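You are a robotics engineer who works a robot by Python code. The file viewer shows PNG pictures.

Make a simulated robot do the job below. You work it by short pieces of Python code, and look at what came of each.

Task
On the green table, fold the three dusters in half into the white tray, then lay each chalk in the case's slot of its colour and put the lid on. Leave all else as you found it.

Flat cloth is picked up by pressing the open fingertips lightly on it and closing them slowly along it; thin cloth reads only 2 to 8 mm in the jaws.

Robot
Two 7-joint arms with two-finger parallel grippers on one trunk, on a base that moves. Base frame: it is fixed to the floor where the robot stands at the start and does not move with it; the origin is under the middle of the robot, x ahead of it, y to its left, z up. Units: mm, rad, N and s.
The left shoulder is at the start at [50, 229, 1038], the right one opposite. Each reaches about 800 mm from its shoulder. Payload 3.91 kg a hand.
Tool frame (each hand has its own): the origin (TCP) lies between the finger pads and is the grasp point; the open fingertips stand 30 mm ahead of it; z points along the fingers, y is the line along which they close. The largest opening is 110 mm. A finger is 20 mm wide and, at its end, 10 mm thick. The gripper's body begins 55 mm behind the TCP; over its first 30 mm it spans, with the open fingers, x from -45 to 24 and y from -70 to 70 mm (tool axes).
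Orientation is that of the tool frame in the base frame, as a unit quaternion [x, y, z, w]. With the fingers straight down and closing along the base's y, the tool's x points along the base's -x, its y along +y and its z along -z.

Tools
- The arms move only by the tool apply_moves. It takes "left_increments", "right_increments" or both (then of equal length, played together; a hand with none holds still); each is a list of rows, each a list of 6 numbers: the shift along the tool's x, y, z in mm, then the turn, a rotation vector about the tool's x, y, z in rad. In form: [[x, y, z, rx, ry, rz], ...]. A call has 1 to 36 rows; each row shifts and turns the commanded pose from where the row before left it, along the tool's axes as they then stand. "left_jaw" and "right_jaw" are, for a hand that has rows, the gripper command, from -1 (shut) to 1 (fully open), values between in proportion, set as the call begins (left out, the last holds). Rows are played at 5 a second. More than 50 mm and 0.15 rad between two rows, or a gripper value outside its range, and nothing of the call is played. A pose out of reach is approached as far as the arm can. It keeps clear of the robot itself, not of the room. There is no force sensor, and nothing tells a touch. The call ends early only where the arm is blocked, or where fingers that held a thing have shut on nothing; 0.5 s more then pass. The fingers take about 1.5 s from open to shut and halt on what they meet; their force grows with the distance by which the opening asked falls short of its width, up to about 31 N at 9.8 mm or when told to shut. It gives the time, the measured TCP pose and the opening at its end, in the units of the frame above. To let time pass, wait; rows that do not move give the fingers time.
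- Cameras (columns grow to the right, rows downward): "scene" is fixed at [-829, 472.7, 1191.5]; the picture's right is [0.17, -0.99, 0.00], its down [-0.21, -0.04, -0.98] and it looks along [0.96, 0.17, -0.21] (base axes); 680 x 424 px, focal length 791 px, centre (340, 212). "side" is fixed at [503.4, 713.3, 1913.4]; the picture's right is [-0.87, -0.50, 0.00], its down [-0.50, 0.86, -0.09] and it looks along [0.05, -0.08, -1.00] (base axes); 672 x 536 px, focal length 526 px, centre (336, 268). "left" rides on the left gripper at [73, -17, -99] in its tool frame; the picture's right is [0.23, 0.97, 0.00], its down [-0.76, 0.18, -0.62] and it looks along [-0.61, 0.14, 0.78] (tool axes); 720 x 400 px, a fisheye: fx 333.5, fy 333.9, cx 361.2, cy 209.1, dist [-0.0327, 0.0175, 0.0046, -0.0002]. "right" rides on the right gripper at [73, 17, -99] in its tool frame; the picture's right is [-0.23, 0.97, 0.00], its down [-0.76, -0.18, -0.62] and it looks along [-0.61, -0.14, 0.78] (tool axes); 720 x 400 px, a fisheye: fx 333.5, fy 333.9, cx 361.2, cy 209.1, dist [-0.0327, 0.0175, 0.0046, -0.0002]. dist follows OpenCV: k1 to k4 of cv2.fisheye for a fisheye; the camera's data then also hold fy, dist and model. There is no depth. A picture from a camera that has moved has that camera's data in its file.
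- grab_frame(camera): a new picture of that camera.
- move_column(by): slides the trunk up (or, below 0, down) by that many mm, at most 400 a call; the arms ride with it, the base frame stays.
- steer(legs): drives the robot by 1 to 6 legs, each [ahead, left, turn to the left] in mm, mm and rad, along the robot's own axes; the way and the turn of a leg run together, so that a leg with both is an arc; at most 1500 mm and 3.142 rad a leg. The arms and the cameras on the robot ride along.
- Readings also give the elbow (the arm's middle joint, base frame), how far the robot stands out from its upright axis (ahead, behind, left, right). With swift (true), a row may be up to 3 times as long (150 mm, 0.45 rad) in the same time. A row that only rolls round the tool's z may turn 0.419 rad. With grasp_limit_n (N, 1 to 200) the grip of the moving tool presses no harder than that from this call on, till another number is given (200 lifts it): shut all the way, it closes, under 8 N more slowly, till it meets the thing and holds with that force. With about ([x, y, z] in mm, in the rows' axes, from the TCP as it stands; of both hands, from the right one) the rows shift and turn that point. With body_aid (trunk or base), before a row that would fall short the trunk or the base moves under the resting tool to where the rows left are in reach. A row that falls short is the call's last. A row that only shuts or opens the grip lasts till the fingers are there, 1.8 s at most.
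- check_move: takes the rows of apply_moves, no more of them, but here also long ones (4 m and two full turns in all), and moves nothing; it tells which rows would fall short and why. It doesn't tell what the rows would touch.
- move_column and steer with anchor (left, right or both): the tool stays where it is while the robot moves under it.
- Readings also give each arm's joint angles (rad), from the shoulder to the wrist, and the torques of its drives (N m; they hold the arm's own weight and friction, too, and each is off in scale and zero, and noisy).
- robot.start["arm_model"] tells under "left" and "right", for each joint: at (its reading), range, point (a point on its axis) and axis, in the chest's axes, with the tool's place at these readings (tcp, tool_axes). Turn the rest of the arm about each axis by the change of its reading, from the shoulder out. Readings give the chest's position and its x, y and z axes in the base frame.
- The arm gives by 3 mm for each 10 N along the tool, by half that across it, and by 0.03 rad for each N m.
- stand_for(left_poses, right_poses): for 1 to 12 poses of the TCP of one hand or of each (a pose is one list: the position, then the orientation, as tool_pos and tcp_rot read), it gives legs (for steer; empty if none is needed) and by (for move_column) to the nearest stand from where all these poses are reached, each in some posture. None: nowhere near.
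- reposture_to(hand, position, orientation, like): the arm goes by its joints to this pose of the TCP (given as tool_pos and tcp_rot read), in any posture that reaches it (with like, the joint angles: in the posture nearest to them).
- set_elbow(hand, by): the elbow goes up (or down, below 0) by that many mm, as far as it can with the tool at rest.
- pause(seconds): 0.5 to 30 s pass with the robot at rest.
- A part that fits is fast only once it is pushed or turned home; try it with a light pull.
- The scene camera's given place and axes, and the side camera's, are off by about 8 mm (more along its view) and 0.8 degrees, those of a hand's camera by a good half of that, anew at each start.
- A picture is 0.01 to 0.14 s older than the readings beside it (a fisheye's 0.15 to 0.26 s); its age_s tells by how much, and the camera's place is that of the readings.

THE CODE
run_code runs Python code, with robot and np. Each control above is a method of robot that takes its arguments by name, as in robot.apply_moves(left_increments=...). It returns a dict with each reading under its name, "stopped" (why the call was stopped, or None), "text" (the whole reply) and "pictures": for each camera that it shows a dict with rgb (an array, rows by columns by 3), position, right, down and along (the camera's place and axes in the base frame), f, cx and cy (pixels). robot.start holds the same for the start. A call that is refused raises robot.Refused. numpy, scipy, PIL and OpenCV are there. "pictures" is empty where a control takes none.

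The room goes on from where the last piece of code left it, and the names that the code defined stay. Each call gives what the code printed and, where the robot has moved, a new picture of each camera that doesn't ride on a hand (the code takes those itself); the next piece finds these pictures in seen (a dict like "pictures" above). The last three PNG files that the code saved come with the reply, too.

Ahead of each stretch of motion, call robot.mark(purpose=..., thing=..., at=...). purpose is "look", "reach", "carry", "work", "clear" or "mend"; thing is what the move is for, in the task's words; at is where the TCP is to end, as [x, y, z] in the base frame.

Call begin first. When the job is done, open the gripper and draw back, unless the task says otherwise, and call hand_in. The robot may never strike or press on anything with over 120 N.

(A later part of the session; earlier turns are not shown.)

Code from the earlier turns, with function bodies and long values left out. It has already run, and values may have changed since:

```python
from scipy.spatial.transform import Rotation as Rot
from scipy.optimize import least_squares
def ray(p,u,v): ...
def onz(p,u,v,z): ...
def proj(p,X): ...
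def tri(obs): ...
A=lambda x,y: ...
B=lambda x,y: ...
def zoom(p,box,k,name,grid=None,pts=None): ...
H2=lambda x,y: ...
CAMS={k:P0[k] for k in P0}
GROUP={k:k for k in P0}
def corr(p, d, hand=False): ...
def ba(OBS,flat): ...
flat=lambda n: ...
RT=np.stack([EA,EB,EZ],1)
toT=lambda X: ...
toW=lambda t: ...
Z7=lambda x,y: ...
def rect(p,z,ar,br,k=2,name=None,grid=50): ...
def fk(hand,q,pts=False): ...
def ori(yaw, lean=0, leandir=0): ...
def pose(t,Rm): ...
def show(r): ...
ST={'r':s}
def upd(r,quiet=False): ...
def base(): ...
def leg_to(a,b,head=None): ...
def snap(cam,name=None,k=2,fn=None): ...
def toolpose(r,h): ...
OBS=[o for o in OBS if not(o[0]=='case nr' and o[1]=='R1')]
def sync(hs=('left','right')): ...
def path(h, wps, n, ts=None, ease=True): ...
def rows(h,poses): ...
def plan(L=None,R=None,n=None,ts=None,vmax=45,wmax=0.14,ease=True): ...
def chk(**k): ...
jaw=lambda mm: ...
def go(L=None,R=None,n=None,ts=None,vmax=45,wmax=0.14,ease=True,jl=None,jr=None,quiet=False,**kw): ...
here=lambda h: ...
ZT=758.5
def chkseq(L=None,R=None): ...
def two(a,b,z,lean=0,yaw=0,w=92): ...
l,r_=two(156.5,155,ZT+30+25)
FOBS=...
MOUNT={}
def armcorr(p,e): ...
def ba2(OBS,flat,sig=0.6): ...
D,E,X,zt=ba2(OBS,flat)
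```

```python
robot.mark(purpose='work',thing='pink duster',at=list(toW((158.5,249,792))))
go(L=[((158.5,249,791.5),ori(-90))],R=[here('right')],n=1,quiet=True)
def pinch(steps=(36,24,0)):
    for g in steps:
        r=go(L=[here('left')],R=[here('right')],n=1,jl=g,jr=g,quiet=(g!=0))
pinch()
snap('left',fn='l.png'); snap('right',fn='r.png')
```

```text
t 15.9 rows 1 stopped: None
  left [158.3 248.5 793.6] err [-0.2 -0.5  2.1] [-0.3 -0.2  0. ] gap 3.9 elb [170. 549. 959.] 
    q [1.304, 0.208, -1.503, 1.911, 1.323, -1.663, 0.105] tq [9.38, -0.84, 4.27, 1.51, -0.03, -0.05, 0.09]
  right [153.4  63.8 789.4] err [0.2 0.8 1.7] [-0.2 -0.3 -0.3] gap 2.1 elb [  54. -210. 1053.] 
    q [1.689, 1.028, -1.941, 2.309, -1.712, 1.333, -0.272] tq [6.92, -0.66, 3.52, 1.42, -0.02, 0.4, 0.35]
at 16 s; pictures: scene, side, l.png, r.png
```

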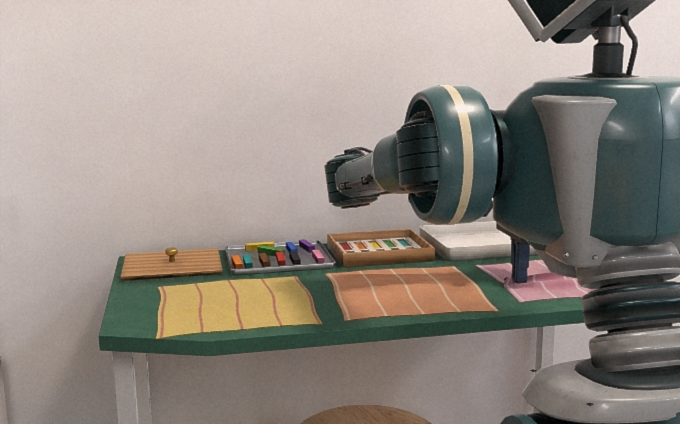

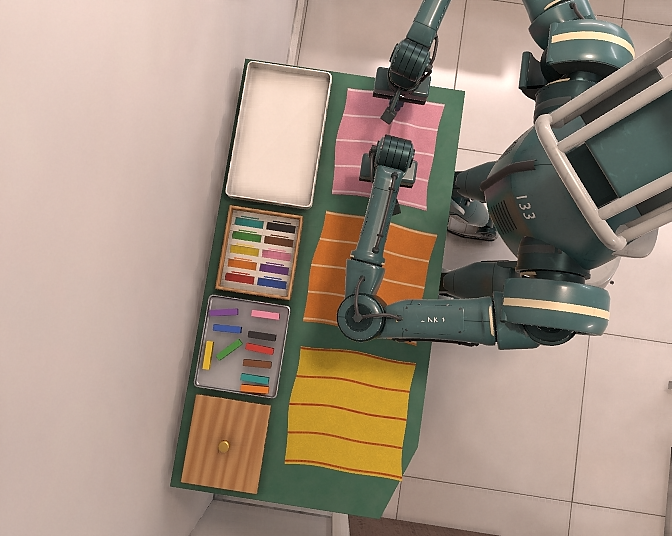

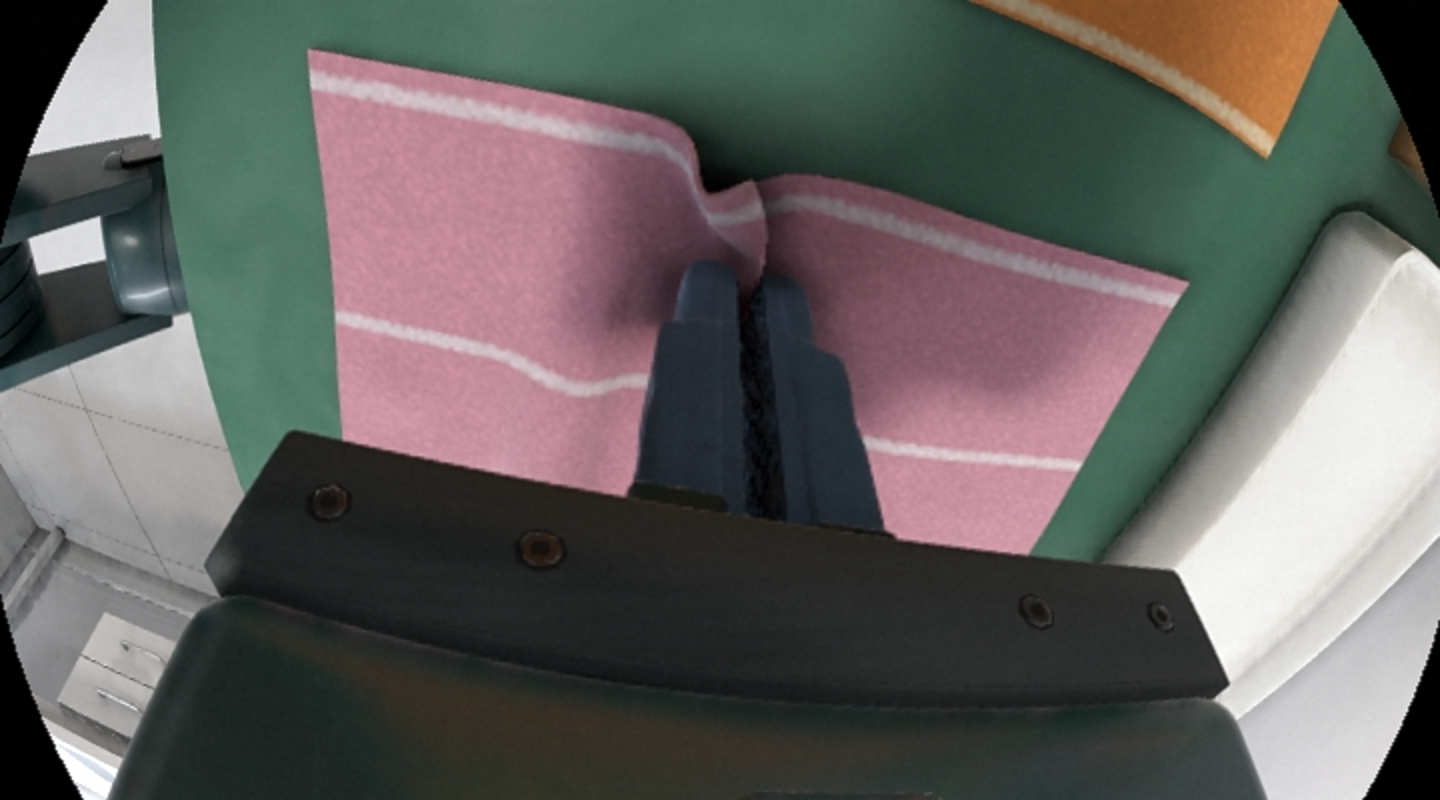

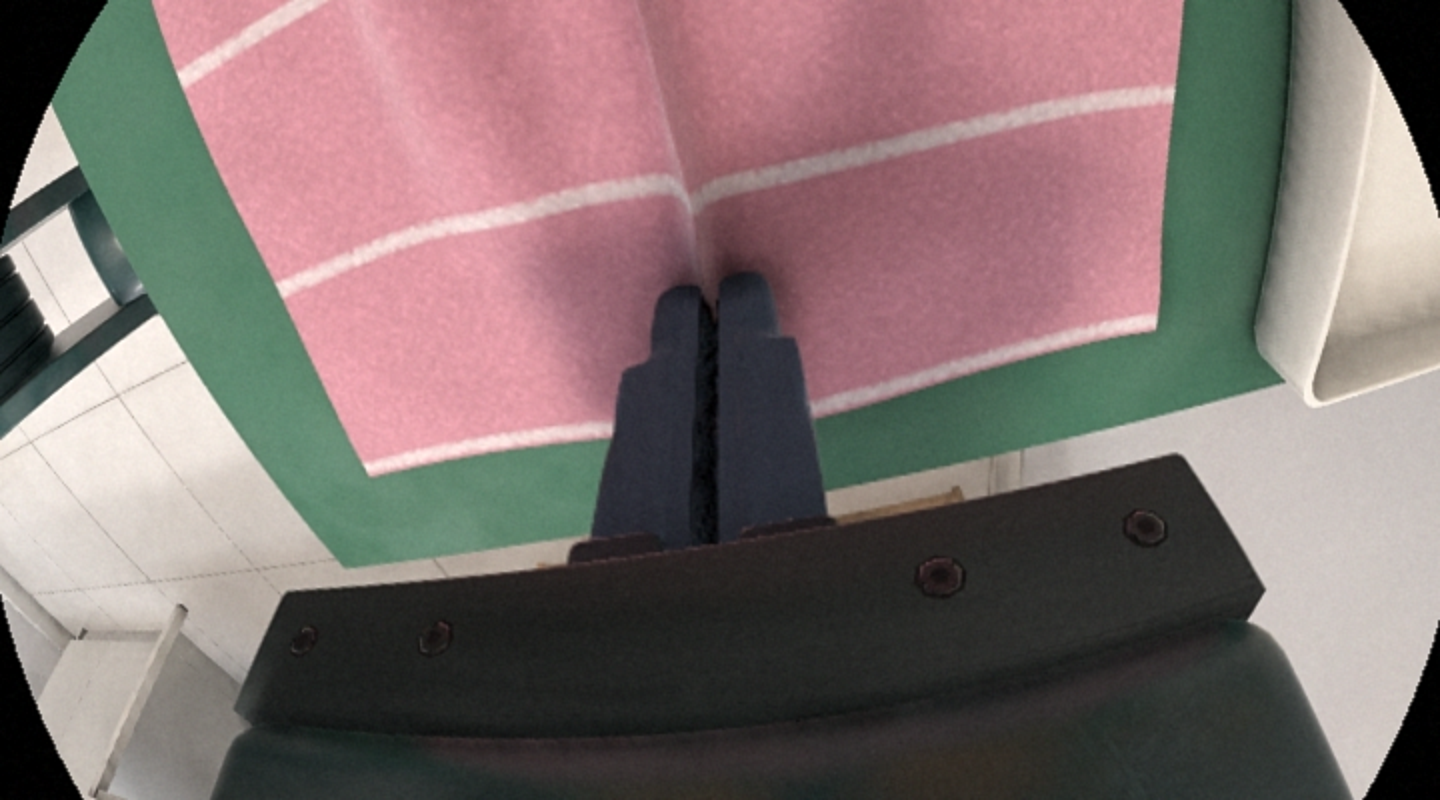

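```python
def cs(p,g): return corr(p,D[g])
_=rect(cs(seen['side'],'side'),761,(-20,520),(-20,400),2,'a.png')
OFF={'left':np.array([2,2,4.]),'right':np.array([-3,0,-0.5])}   # told minus true, roughly
def pair(a,b,z,lean=0,yaw=0,w=92):
    (pl,Rm),(pr,_)=two(a,b,z,lean,yaw,w); return (pl+OFF['left'],Rm),(pr+OFF['right'],Rm)
def go2(ws,**k): return go(L=[w[0] for w in ws],R=[w[1] for w in ws],**k)
robot.mark(purpose='work',thing='pink duster',at=list(toW((200,250,960))))
go2([pair(157,155,860),pair(200,160,960,5)],vmax=25)
snap('left',fn='l.png'); snap('right',fn='r.png')
```

```text
t 18.4 rows 10 stopped: None
  left [202.1 253.5 964.5] err [ 0.1 -0.5  0.5] [ 0.1  0.1 -0.1] gap 2.1 elb [ 175.  549. 1101.] 
    q [1.765, 0.206, -1.401, 1.775, 1.716, -1.738, 0.01] tq [11.14, 0.66, 5.89, -0.39, -0.04, -0.11, 0.18]
  right [196.9  68.4 959.6] err [-0.1  0.4  0.1] [-0.2  0.2 -0.2] gap 2.1 elb [  50. -200. 1119.] 
    q [2.023, 0.976, -1.691, 2.152, -1.299, 1.618, -0.393] tq [8.63, -2.49, 6.68, -1.1, -0.16, 0.03, 0.38]
at 20 s; pictures: scene, side, a.png, l.png, r.png
```

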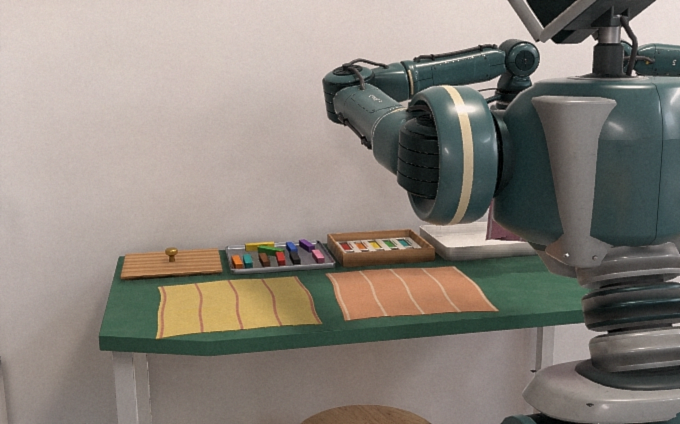

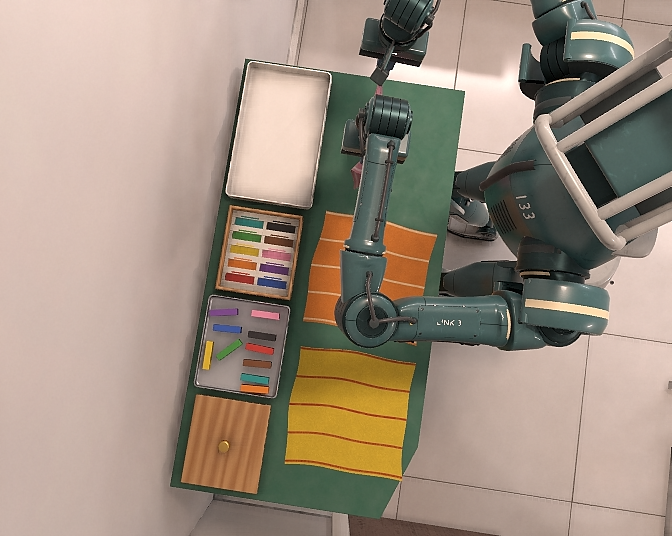

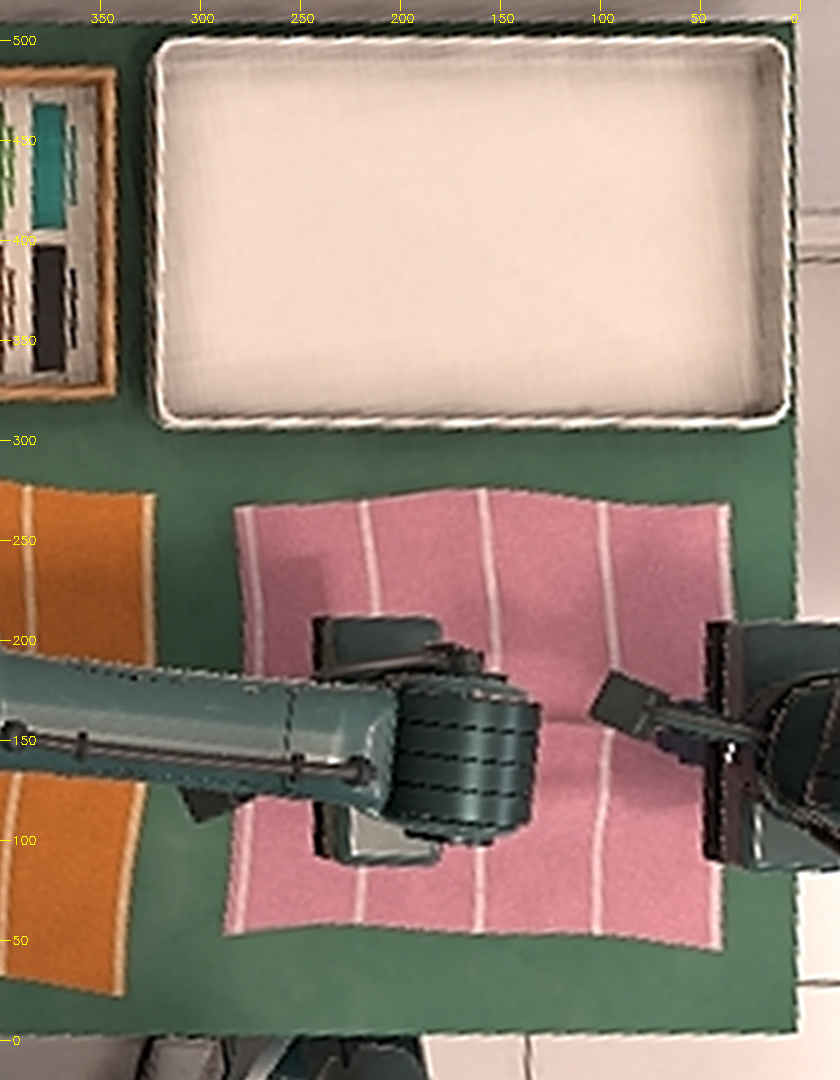

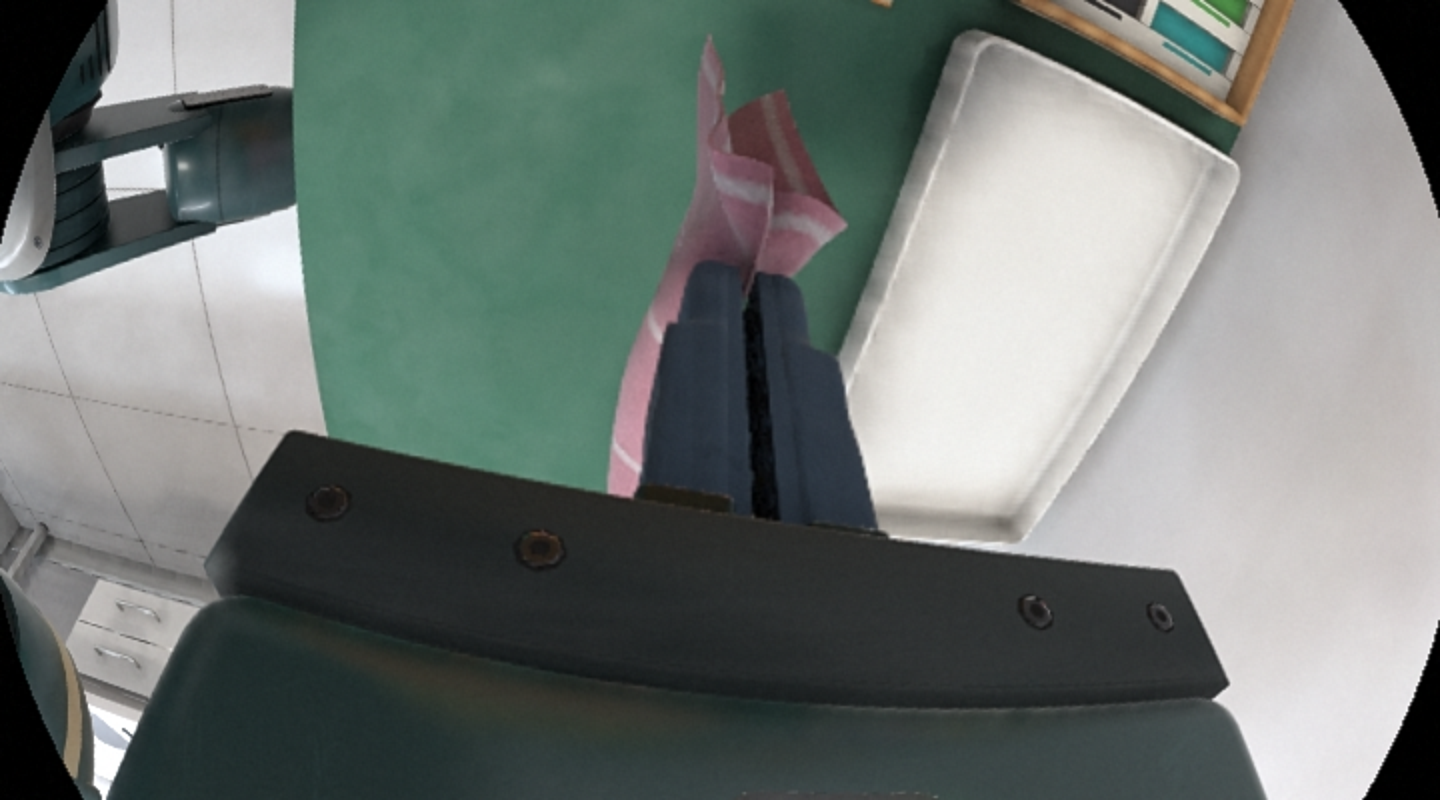

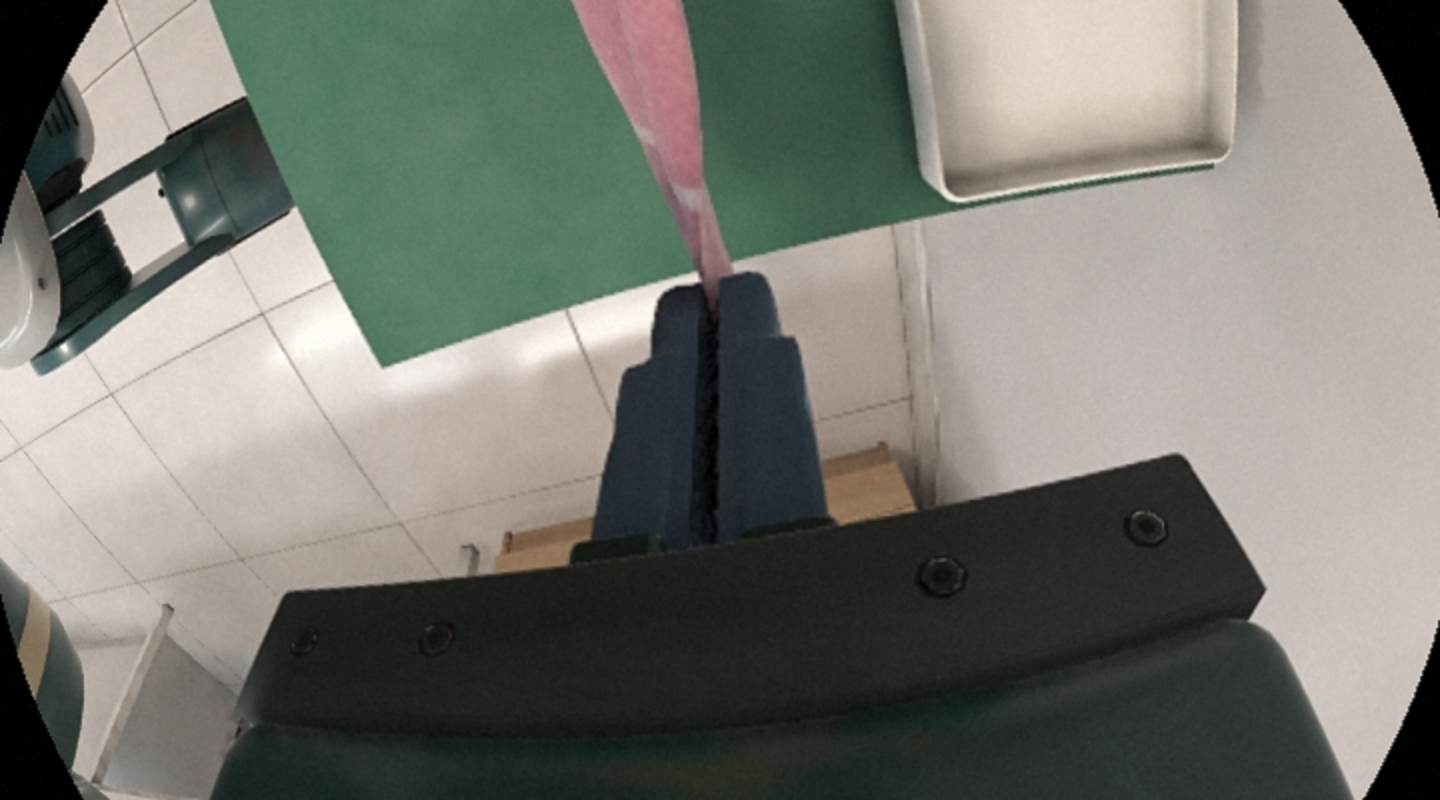

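```python
def tip(a,b,z,lean,w=92):
    l=np.radians(lean); return pair(a-30*np.sin(l),b,z+30*np.cos(l),lean,0,w)
robot.mark(purpose='carry',thing='pink duster',at=list(toW((338,266,800))))
go2([tip(380,170,932,15),tip(470,172,915,20)],vmax=35)
snap('left',fn='l.png')
go2([tip(466,172,882,20),tip(410,172,822,20),tip(348,172,771,20)],vmax=16)
snap('left',fn='l2.png'); snap('right',fn='r.png')
```

```text
t 22.1 rows 10 stopped: None
  left [461.5 266.1 948.1] err [-0.2  0.1  0.9] [-0.3 -0.2 -0.3] gap 2.1 elb [ 180.  471. 1083.] 
    q [1.712, -0.044, -1.508, 0.777, 1.377, -1.464, -0.756] tq [14.61, 1.77, 3.35, 0.16, -0.57, -0.01, 0.16]
  right [457.3  81.4 942.8] err [0.5 1.4 0.1] [-0.1  0.   0.2] gap 2.1 elb [ 148.  -93. 1103.] 
    q [1.819, 0.527, -1.728, 1.215, -1.583, 1.346, -0.873] tq [14.3, 0.39, 6.37, -1.01, -0.53, -0.08, 0.38]
t 26.4 rows 15 stopped: None
  left [340.  266.  804.3] err [ 0.3 -0.   1.1] [-0.2 -0.1 -0.2] gap 2.1 elb [ 180.  550. 1021.] 
    q [1.52, 0.208, -1.684, 1.524, 1.182, -1.363, -0.199] tq [12.14, 0.24, 5.22, 0.05, -0.23, -0.29, 0.08]
  right [334.9  80.1 798.9] err [0.2 0.1 0.2] [ 0.1 -0.2  0.2] gap 2.1 elb [ 108. -162. 1055.] 
    q [1.67, 0.794, -1.895, 1.85, -1.906, 1.147, -0.408] tq [11.35, -0.44, 7.34, -0.05, -0.35, 0.28, 0.32]
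at 26 s; pictures: scene, side, l.png, l2.png, r.png
```

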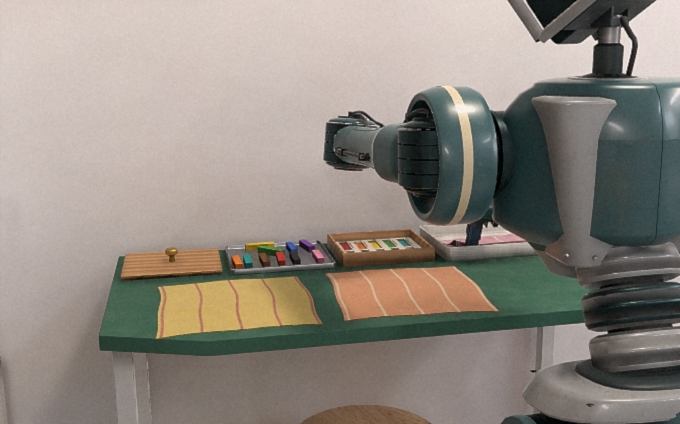

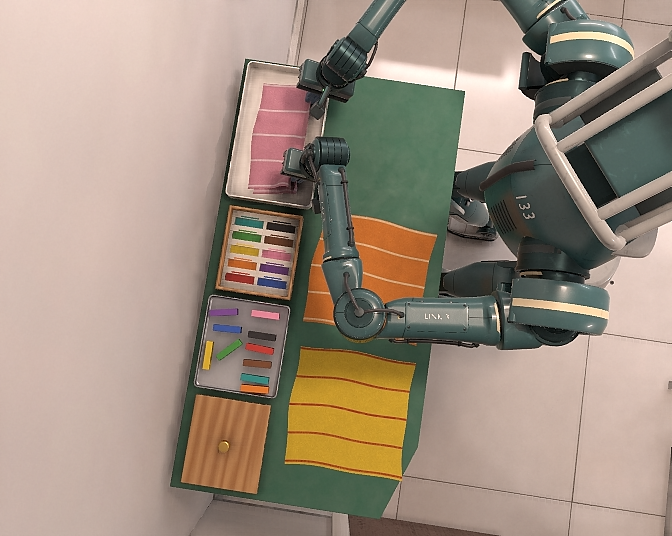

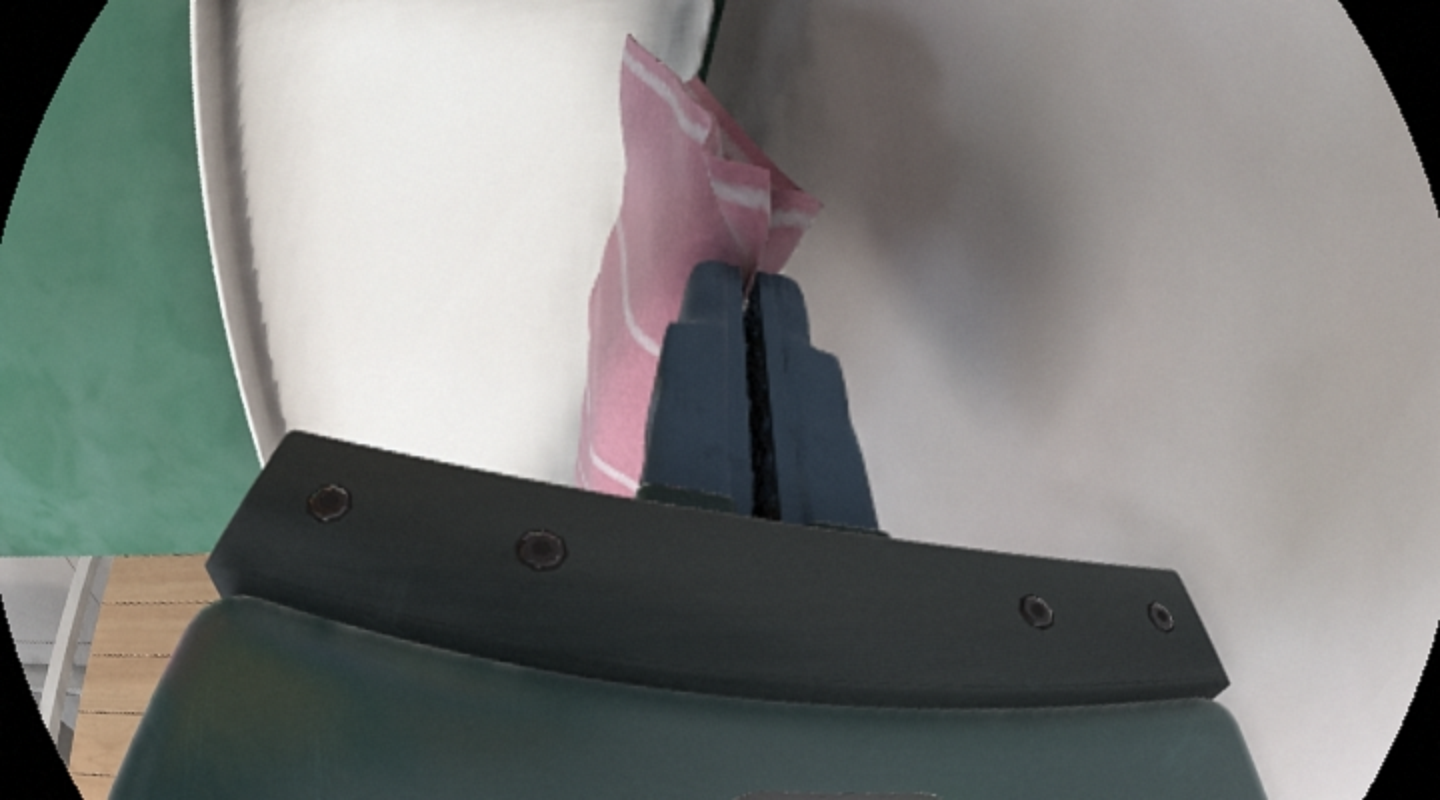

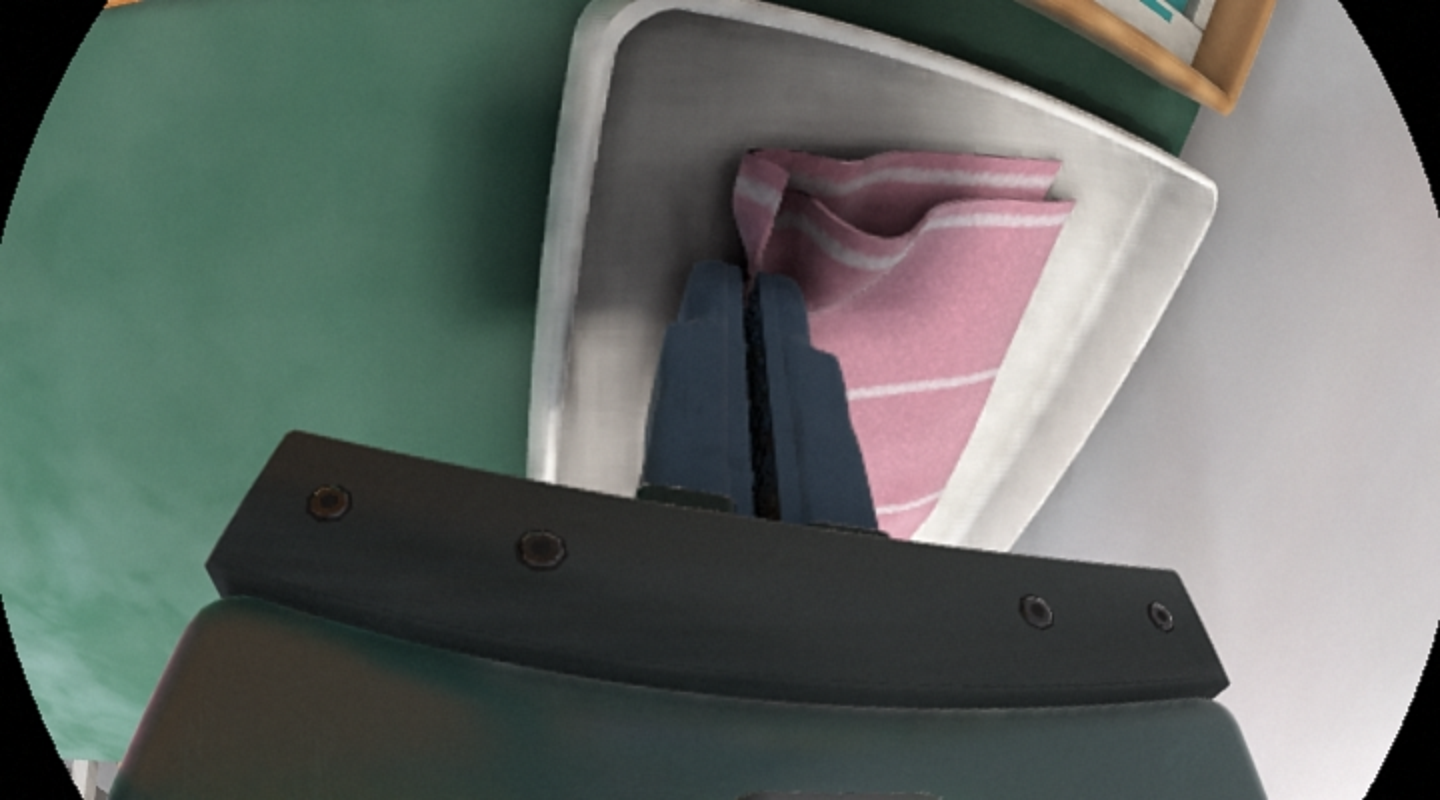

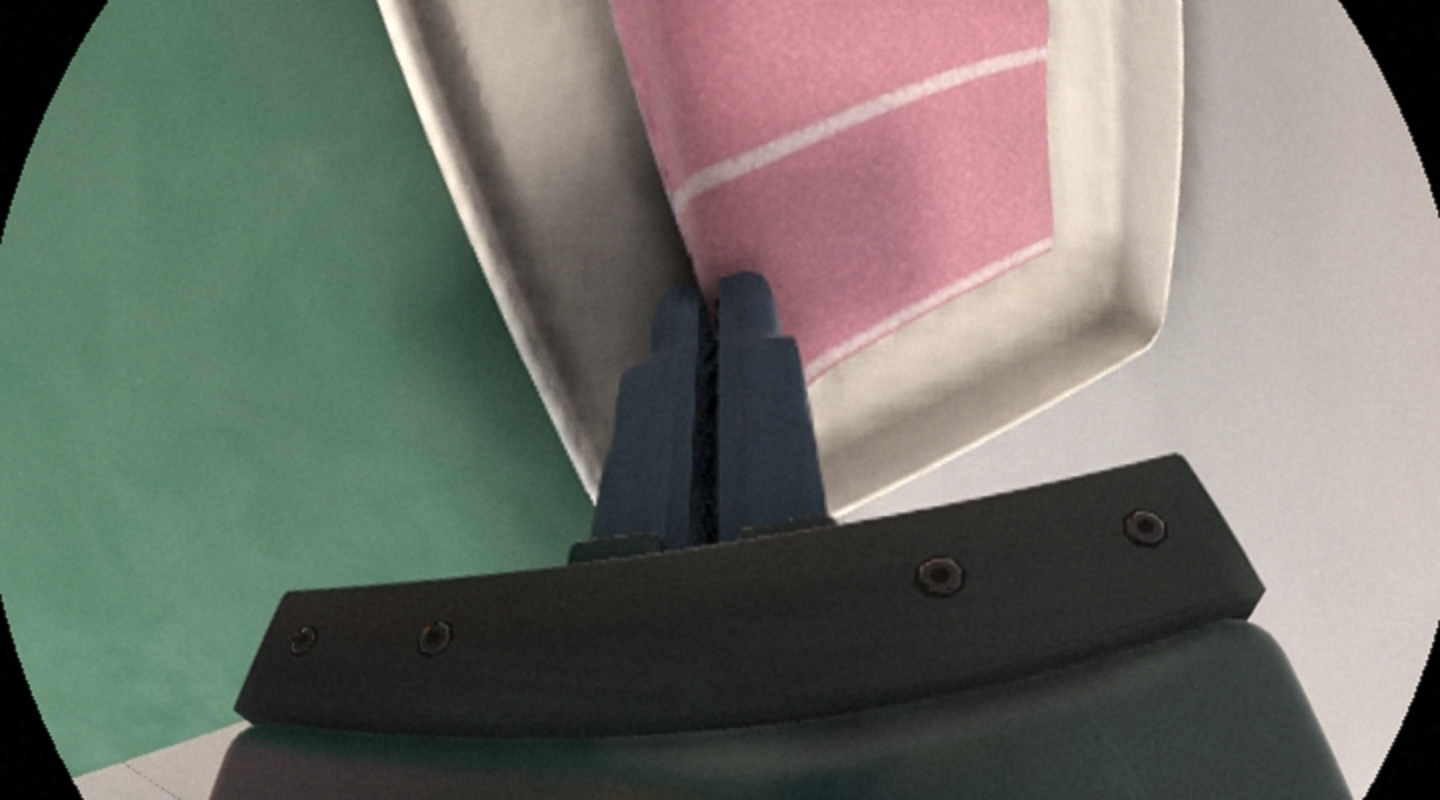

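```python
robot.mark(purpose='clear',thing='pink duster',at=list(toW((325,266,850))))
go(L=[here('left')],R=[here('right')],n=1,jl=16,jr=16,quiet=True)
go2([tip(333,172,815,20)],n=3,quiet=True)
robot.mark(purpose='reach',thing='orange duster',at=list(toW((161,541,791))))
go2([pair(250,270,870,10,-1),pair(155.3,449,815,0,-3.2)],jl=48,jr=48,vmax=40)
snap('left','L3',fn='l.png'); snap('right','R3',fn='r.png')
```

```text
t 30.9 rows 11 stopped: None
  left [162.5 542.8 819. ] err [ 0.1 -0.1  0. ] [0.  0.2 0. ] gap 48.1 elb [  -8.  789. 1029.] 
    q [1.506, 1.237, -1.607, 2.272, 1.492, -1.51, -0.593] tq [6.86, -0.07, 4.78, 1.05, -0.02, -0.15, 0.17]
  right [147.2 357.7 813.7] err [ 0.1  0.6 -0.8] [ 0.1 -0.1 -0.1] gap 48.1 elb [ 185.   65. 1062.] 
    q [1.663, 0.002, -1.756, 1.78, -1.518, 1.372, 0.258] tq [10.74, 0.53, 7.82, 0.83, -0.14, -0.09, 0.34]
at 31 s; pictures: scene, side, l.png, r.png
```

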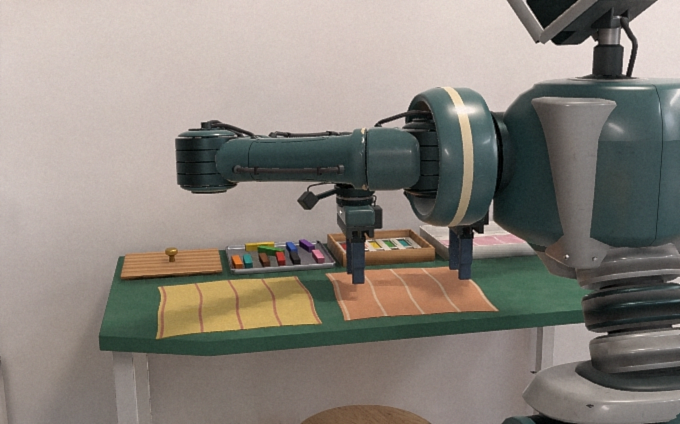

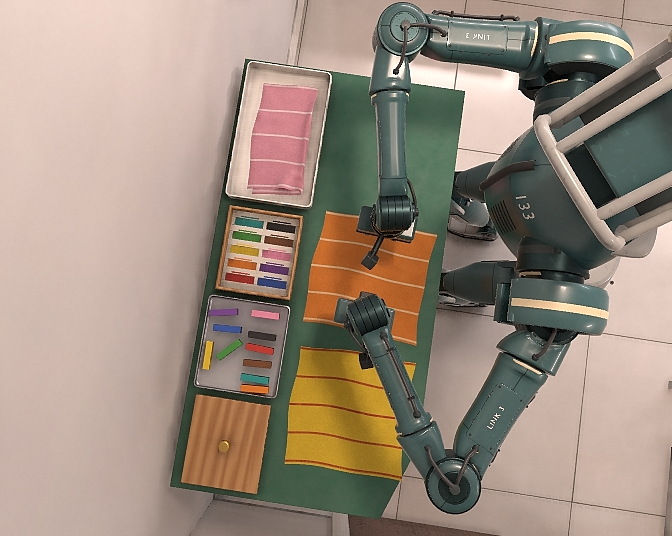

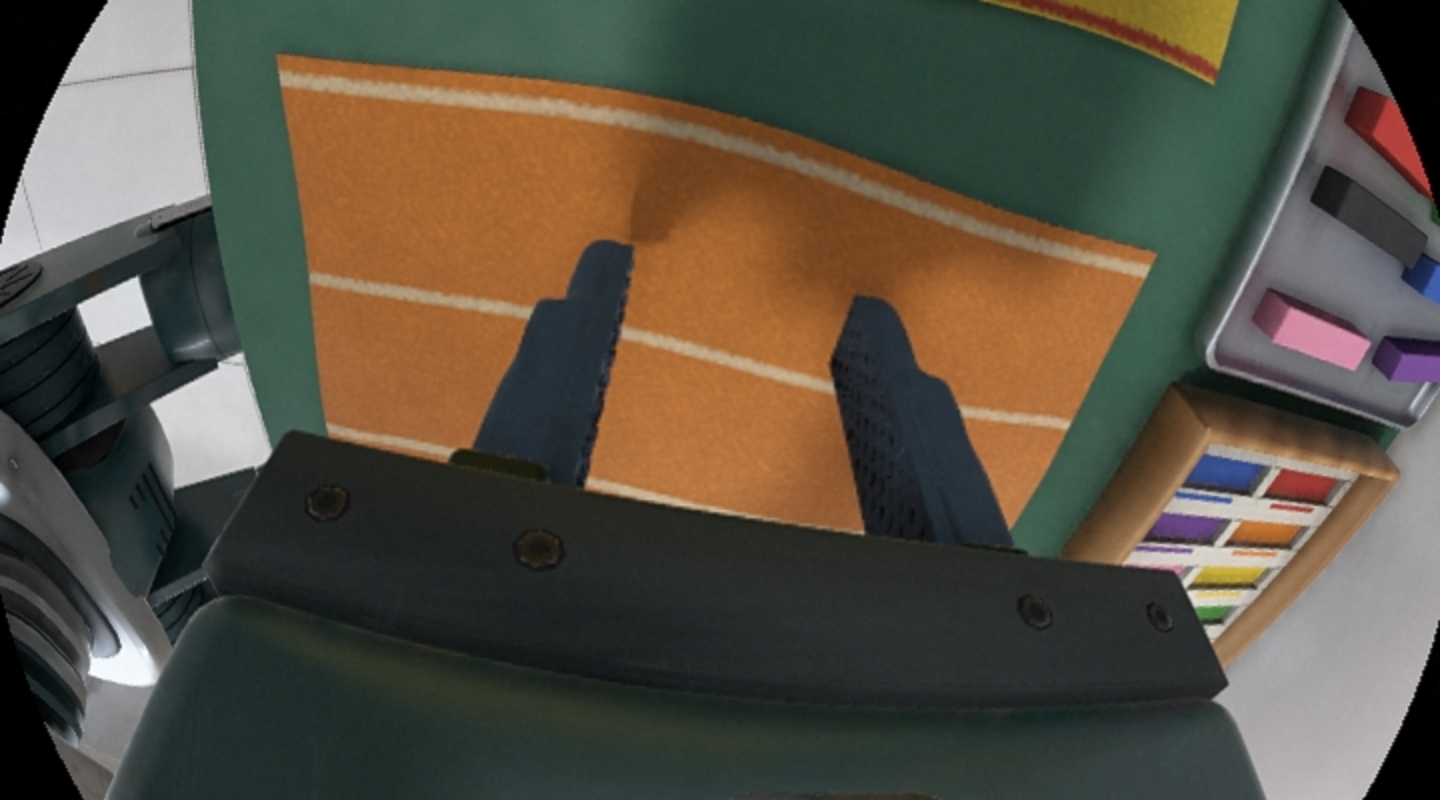

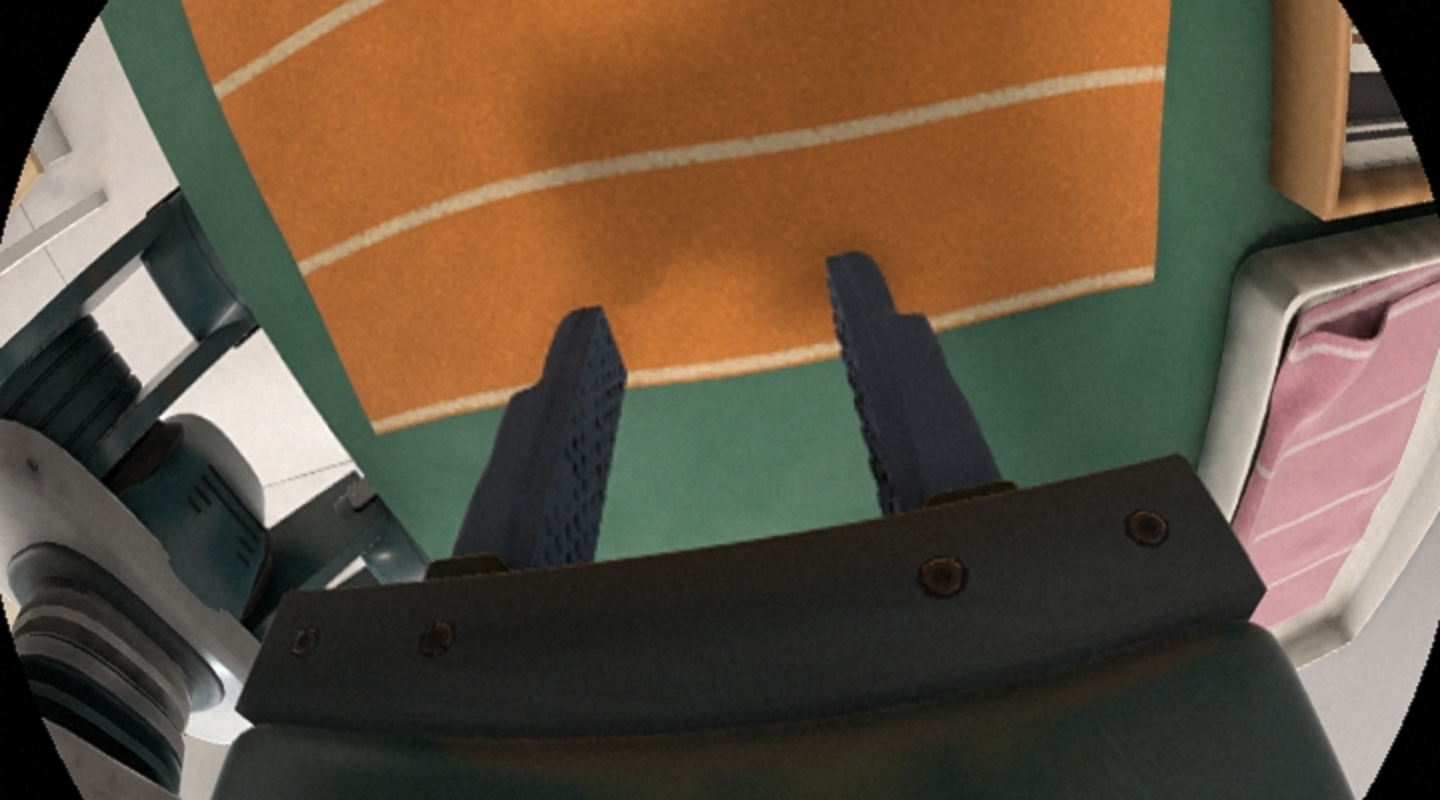

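```python
for k,a in {'or nl':(276,54),'or fl':(1157,254),'ye fr':(1214,86),'case nl':(1205,426),'case fl':(1400,471)}.items(): OBS.append((k,'L3',*H2(*a)))
for k,a in {'or nr':(377,435),'or fr':(1154,281),'case nr':(1327,220)}.items(): OBS.append((k,'R3',*H2(*a)))
D,E,X,zt=ba2(OBS,flat)
for n in X: print(n,toT(X[n]),end='; ')
_=rect(cs(seen['side'],'side'),765,(280,520),(-20,360),4,'a.png')
```

```text
table z 759.7 finger [ 9.4  1.  29.5] rms 0.38 finger rms 0.49
left [-4.   3.5  1.2] [-0.05, 0.31, 0.08]
right [0.1 1.4 0.9] [0.0, 0.18, 0.23]
scene [ 2.5 -2.1 -0.9] [-0.59, -0.29, 0.56]
side [ 6.3 -1.7  3.3] [0.15, 0.39, -0.21]
L1 arm err [-1.5  0.8 -0.7] [0.19, 0.15, -0.13]
L2 arm err [-2.2 -4.1 -4.1] [-0.06, 0.1, 0.24]
L3 arm err [ 0.2 -2.4 -1.2] [-0.07, -0.07, -0.04]
R1 arm err [-1.   0.1  0.6] [0.19, 0.02, -0.04]
R2 arm err [3.4 0.  1.1] [-0.06, -0.08, -0.0]
R3 arm err [0.6 0.  2.2] [-0.01, -0.13, -0.18]
left arm err [-0.8  2.  -0.5] [0.17, 0.07, -0.15]
right arm err [1.9 1.5 1.3] [0.02, -0.06, -0.03]
case fl [478.4 531.  787.4]; case fr [479.5 349.5 785.7]; case nl [317.7 530.6 786.4]; case nr [319.2 349.2 787.5]; lid fl [483.4 941.4 770.5]; lid fr [483.5 759.  768.5]; lid nl [322.5 941.4 769.5]; lid nr [324.9 758.6 767. ]; or fl [285.3 571.2 761.2]; or fr [272.8 323.7 761.3]; or nl [ 34.1 587.  761.4]; or nr [ 23.  338.7 761.1]; pink fl [279.9 283.7 761.5]; pink fr [280.   36.7 761.2]; pink nl [ 29.3 286.8 761.1]; pink nr [ 28.9  38.9 761.5]; tab ch [  0.9 798.  759.7]; tab fl [506.2 956.5 759.5]; tab nl [ 59.6 956.1 759.6]; tab nr [  1.7   1.5 758.7]; ye fl [274.9 874.3 761.2]; ye fr [281.5 625.3 761. ]; ye nl [ 24.7 873.  761.2]; ye nr [ 30.2 624.2 761.2];
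at 31 s; pictures: a.png
```

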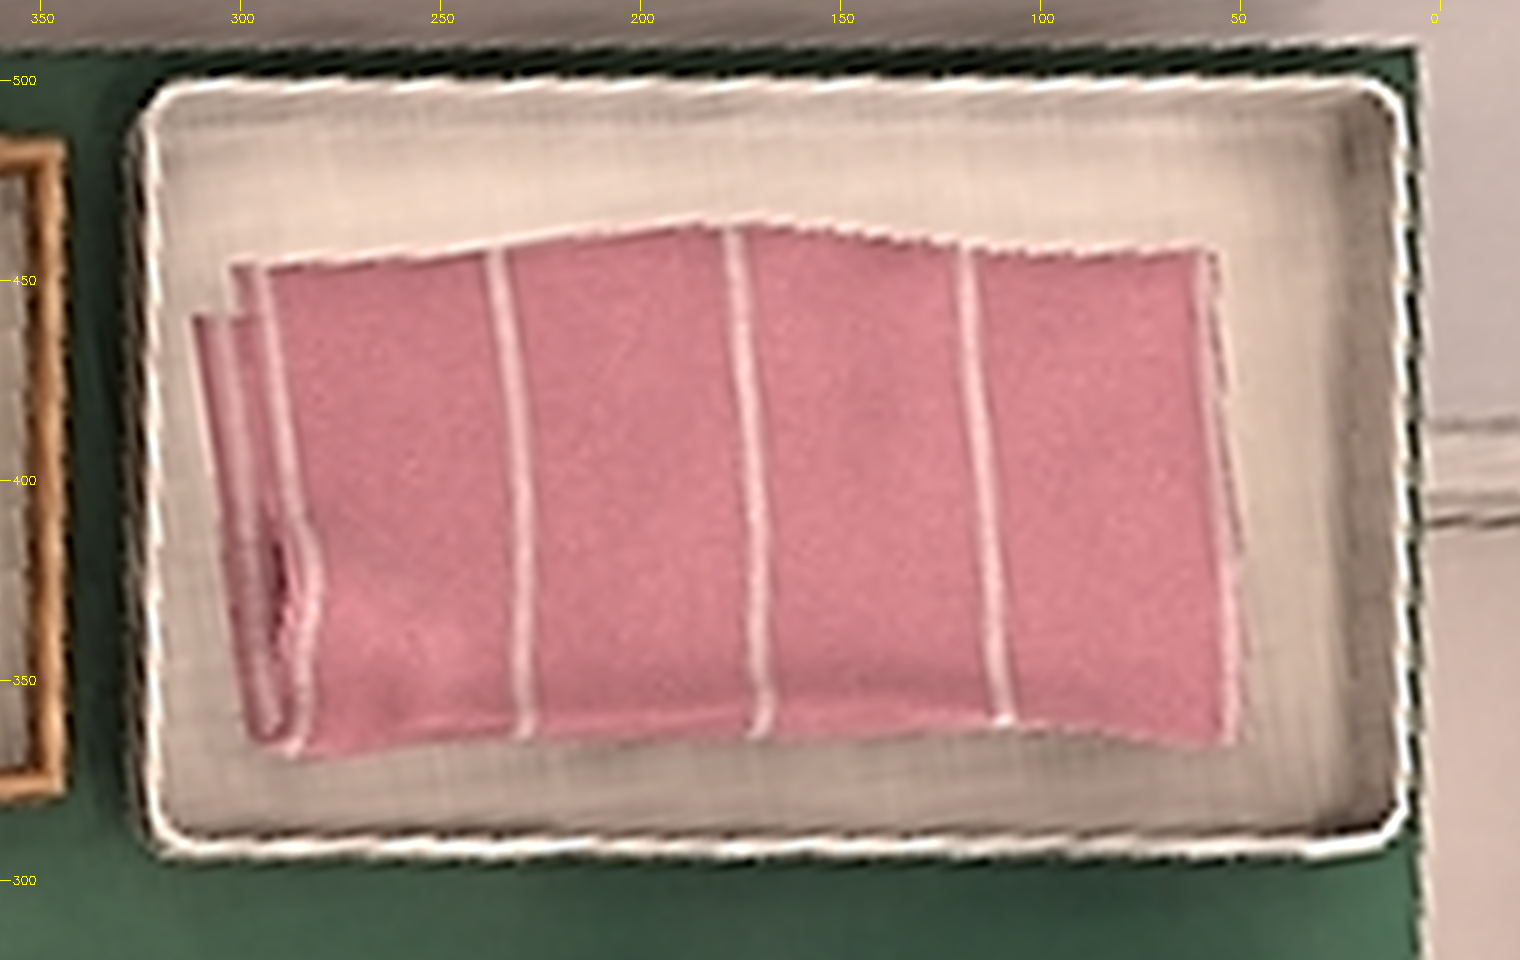

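```python
Rm=ori(-93.2)
go(L=[((161.3,543,789.2),Rm)],R=[((150,357,786.3),Rm)],n=5)
```

```text
t 32.1 rows 5 stopped: None
  left [161.7 542.7 793.7] err [ 0.4 -0.3  4.5] [ 0.2 -0.   0.1] gap 48.1 elb [  -6.  789. 1026.] 
    q [1.482, 1.227, -1.682, 2.258, 1.422, -1.44, -0.588] tq [4.69, -0.75, 2.78, 0.58, 0.03, 0.28, 0.09]
  right [149.7 357.2 788.5] err [-0.3  0.2  2.2] [ 0.1  0.1 -0. ] gap 48.1 elb [ 186.   67. 1048.] 
    q [1.616, -0.002, -1.803, 1.759, -1.567, 1.333, 0.246] tq [8.87, 0.25, 4.98, 0.22, -0.29, -0.13, 0.3]
at 32 s; pictures: scene, side
```

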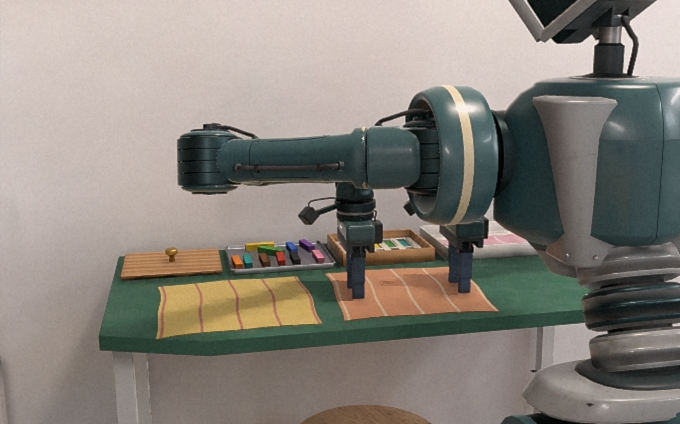

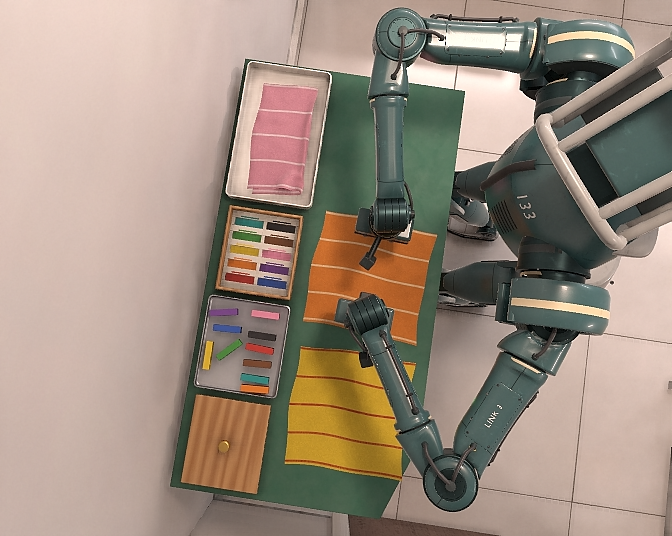

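```python
robot.mark(purpose='work',thing='orange duster',at=list(toW((161.3,543,792))))
go(L=[((161.3,543,791.5),Rm)],R=[here('right')],n=1,jl=36,jr=36,quiet=True)
pinch((24,0))
snap('left',fn='l.png'); snap('right',fn='r.png')
_=rect(cs(snap('side'),'side'),761,(-20,320),(280,640),2,'a.png')
```

```text
t 38.9 rows 1 stopped: None
  left [161.3 542.5 793.7] err [-0.  -0.5  2.2] [-0.1 -0.2  0.1] gap 2.1 elb [  -7.  789. 1025.] 
    q [1.48, 1.23, -1.681, 2.264, 1.419, -1.436, -0.586] tq [5.85, -0.07, 3.86, 1.17, 0.04, 0.16, 0.1]
  right [149.2 358.2 788.4] err [-0.8  1.2  2.1] [0.1 0.2 0.1] gap 6.2 elb [ 187.   68. 1048.] 
    q [1.616, -0.005, -1.801, 1.754, -1.564, 1.335, 0.244] tq [9.63, 0.02, 4.74, 0.15, -0.37, -0.02, 0.3]
at 39 s; pictures: scene, side, l.png, r.png, a.png
```

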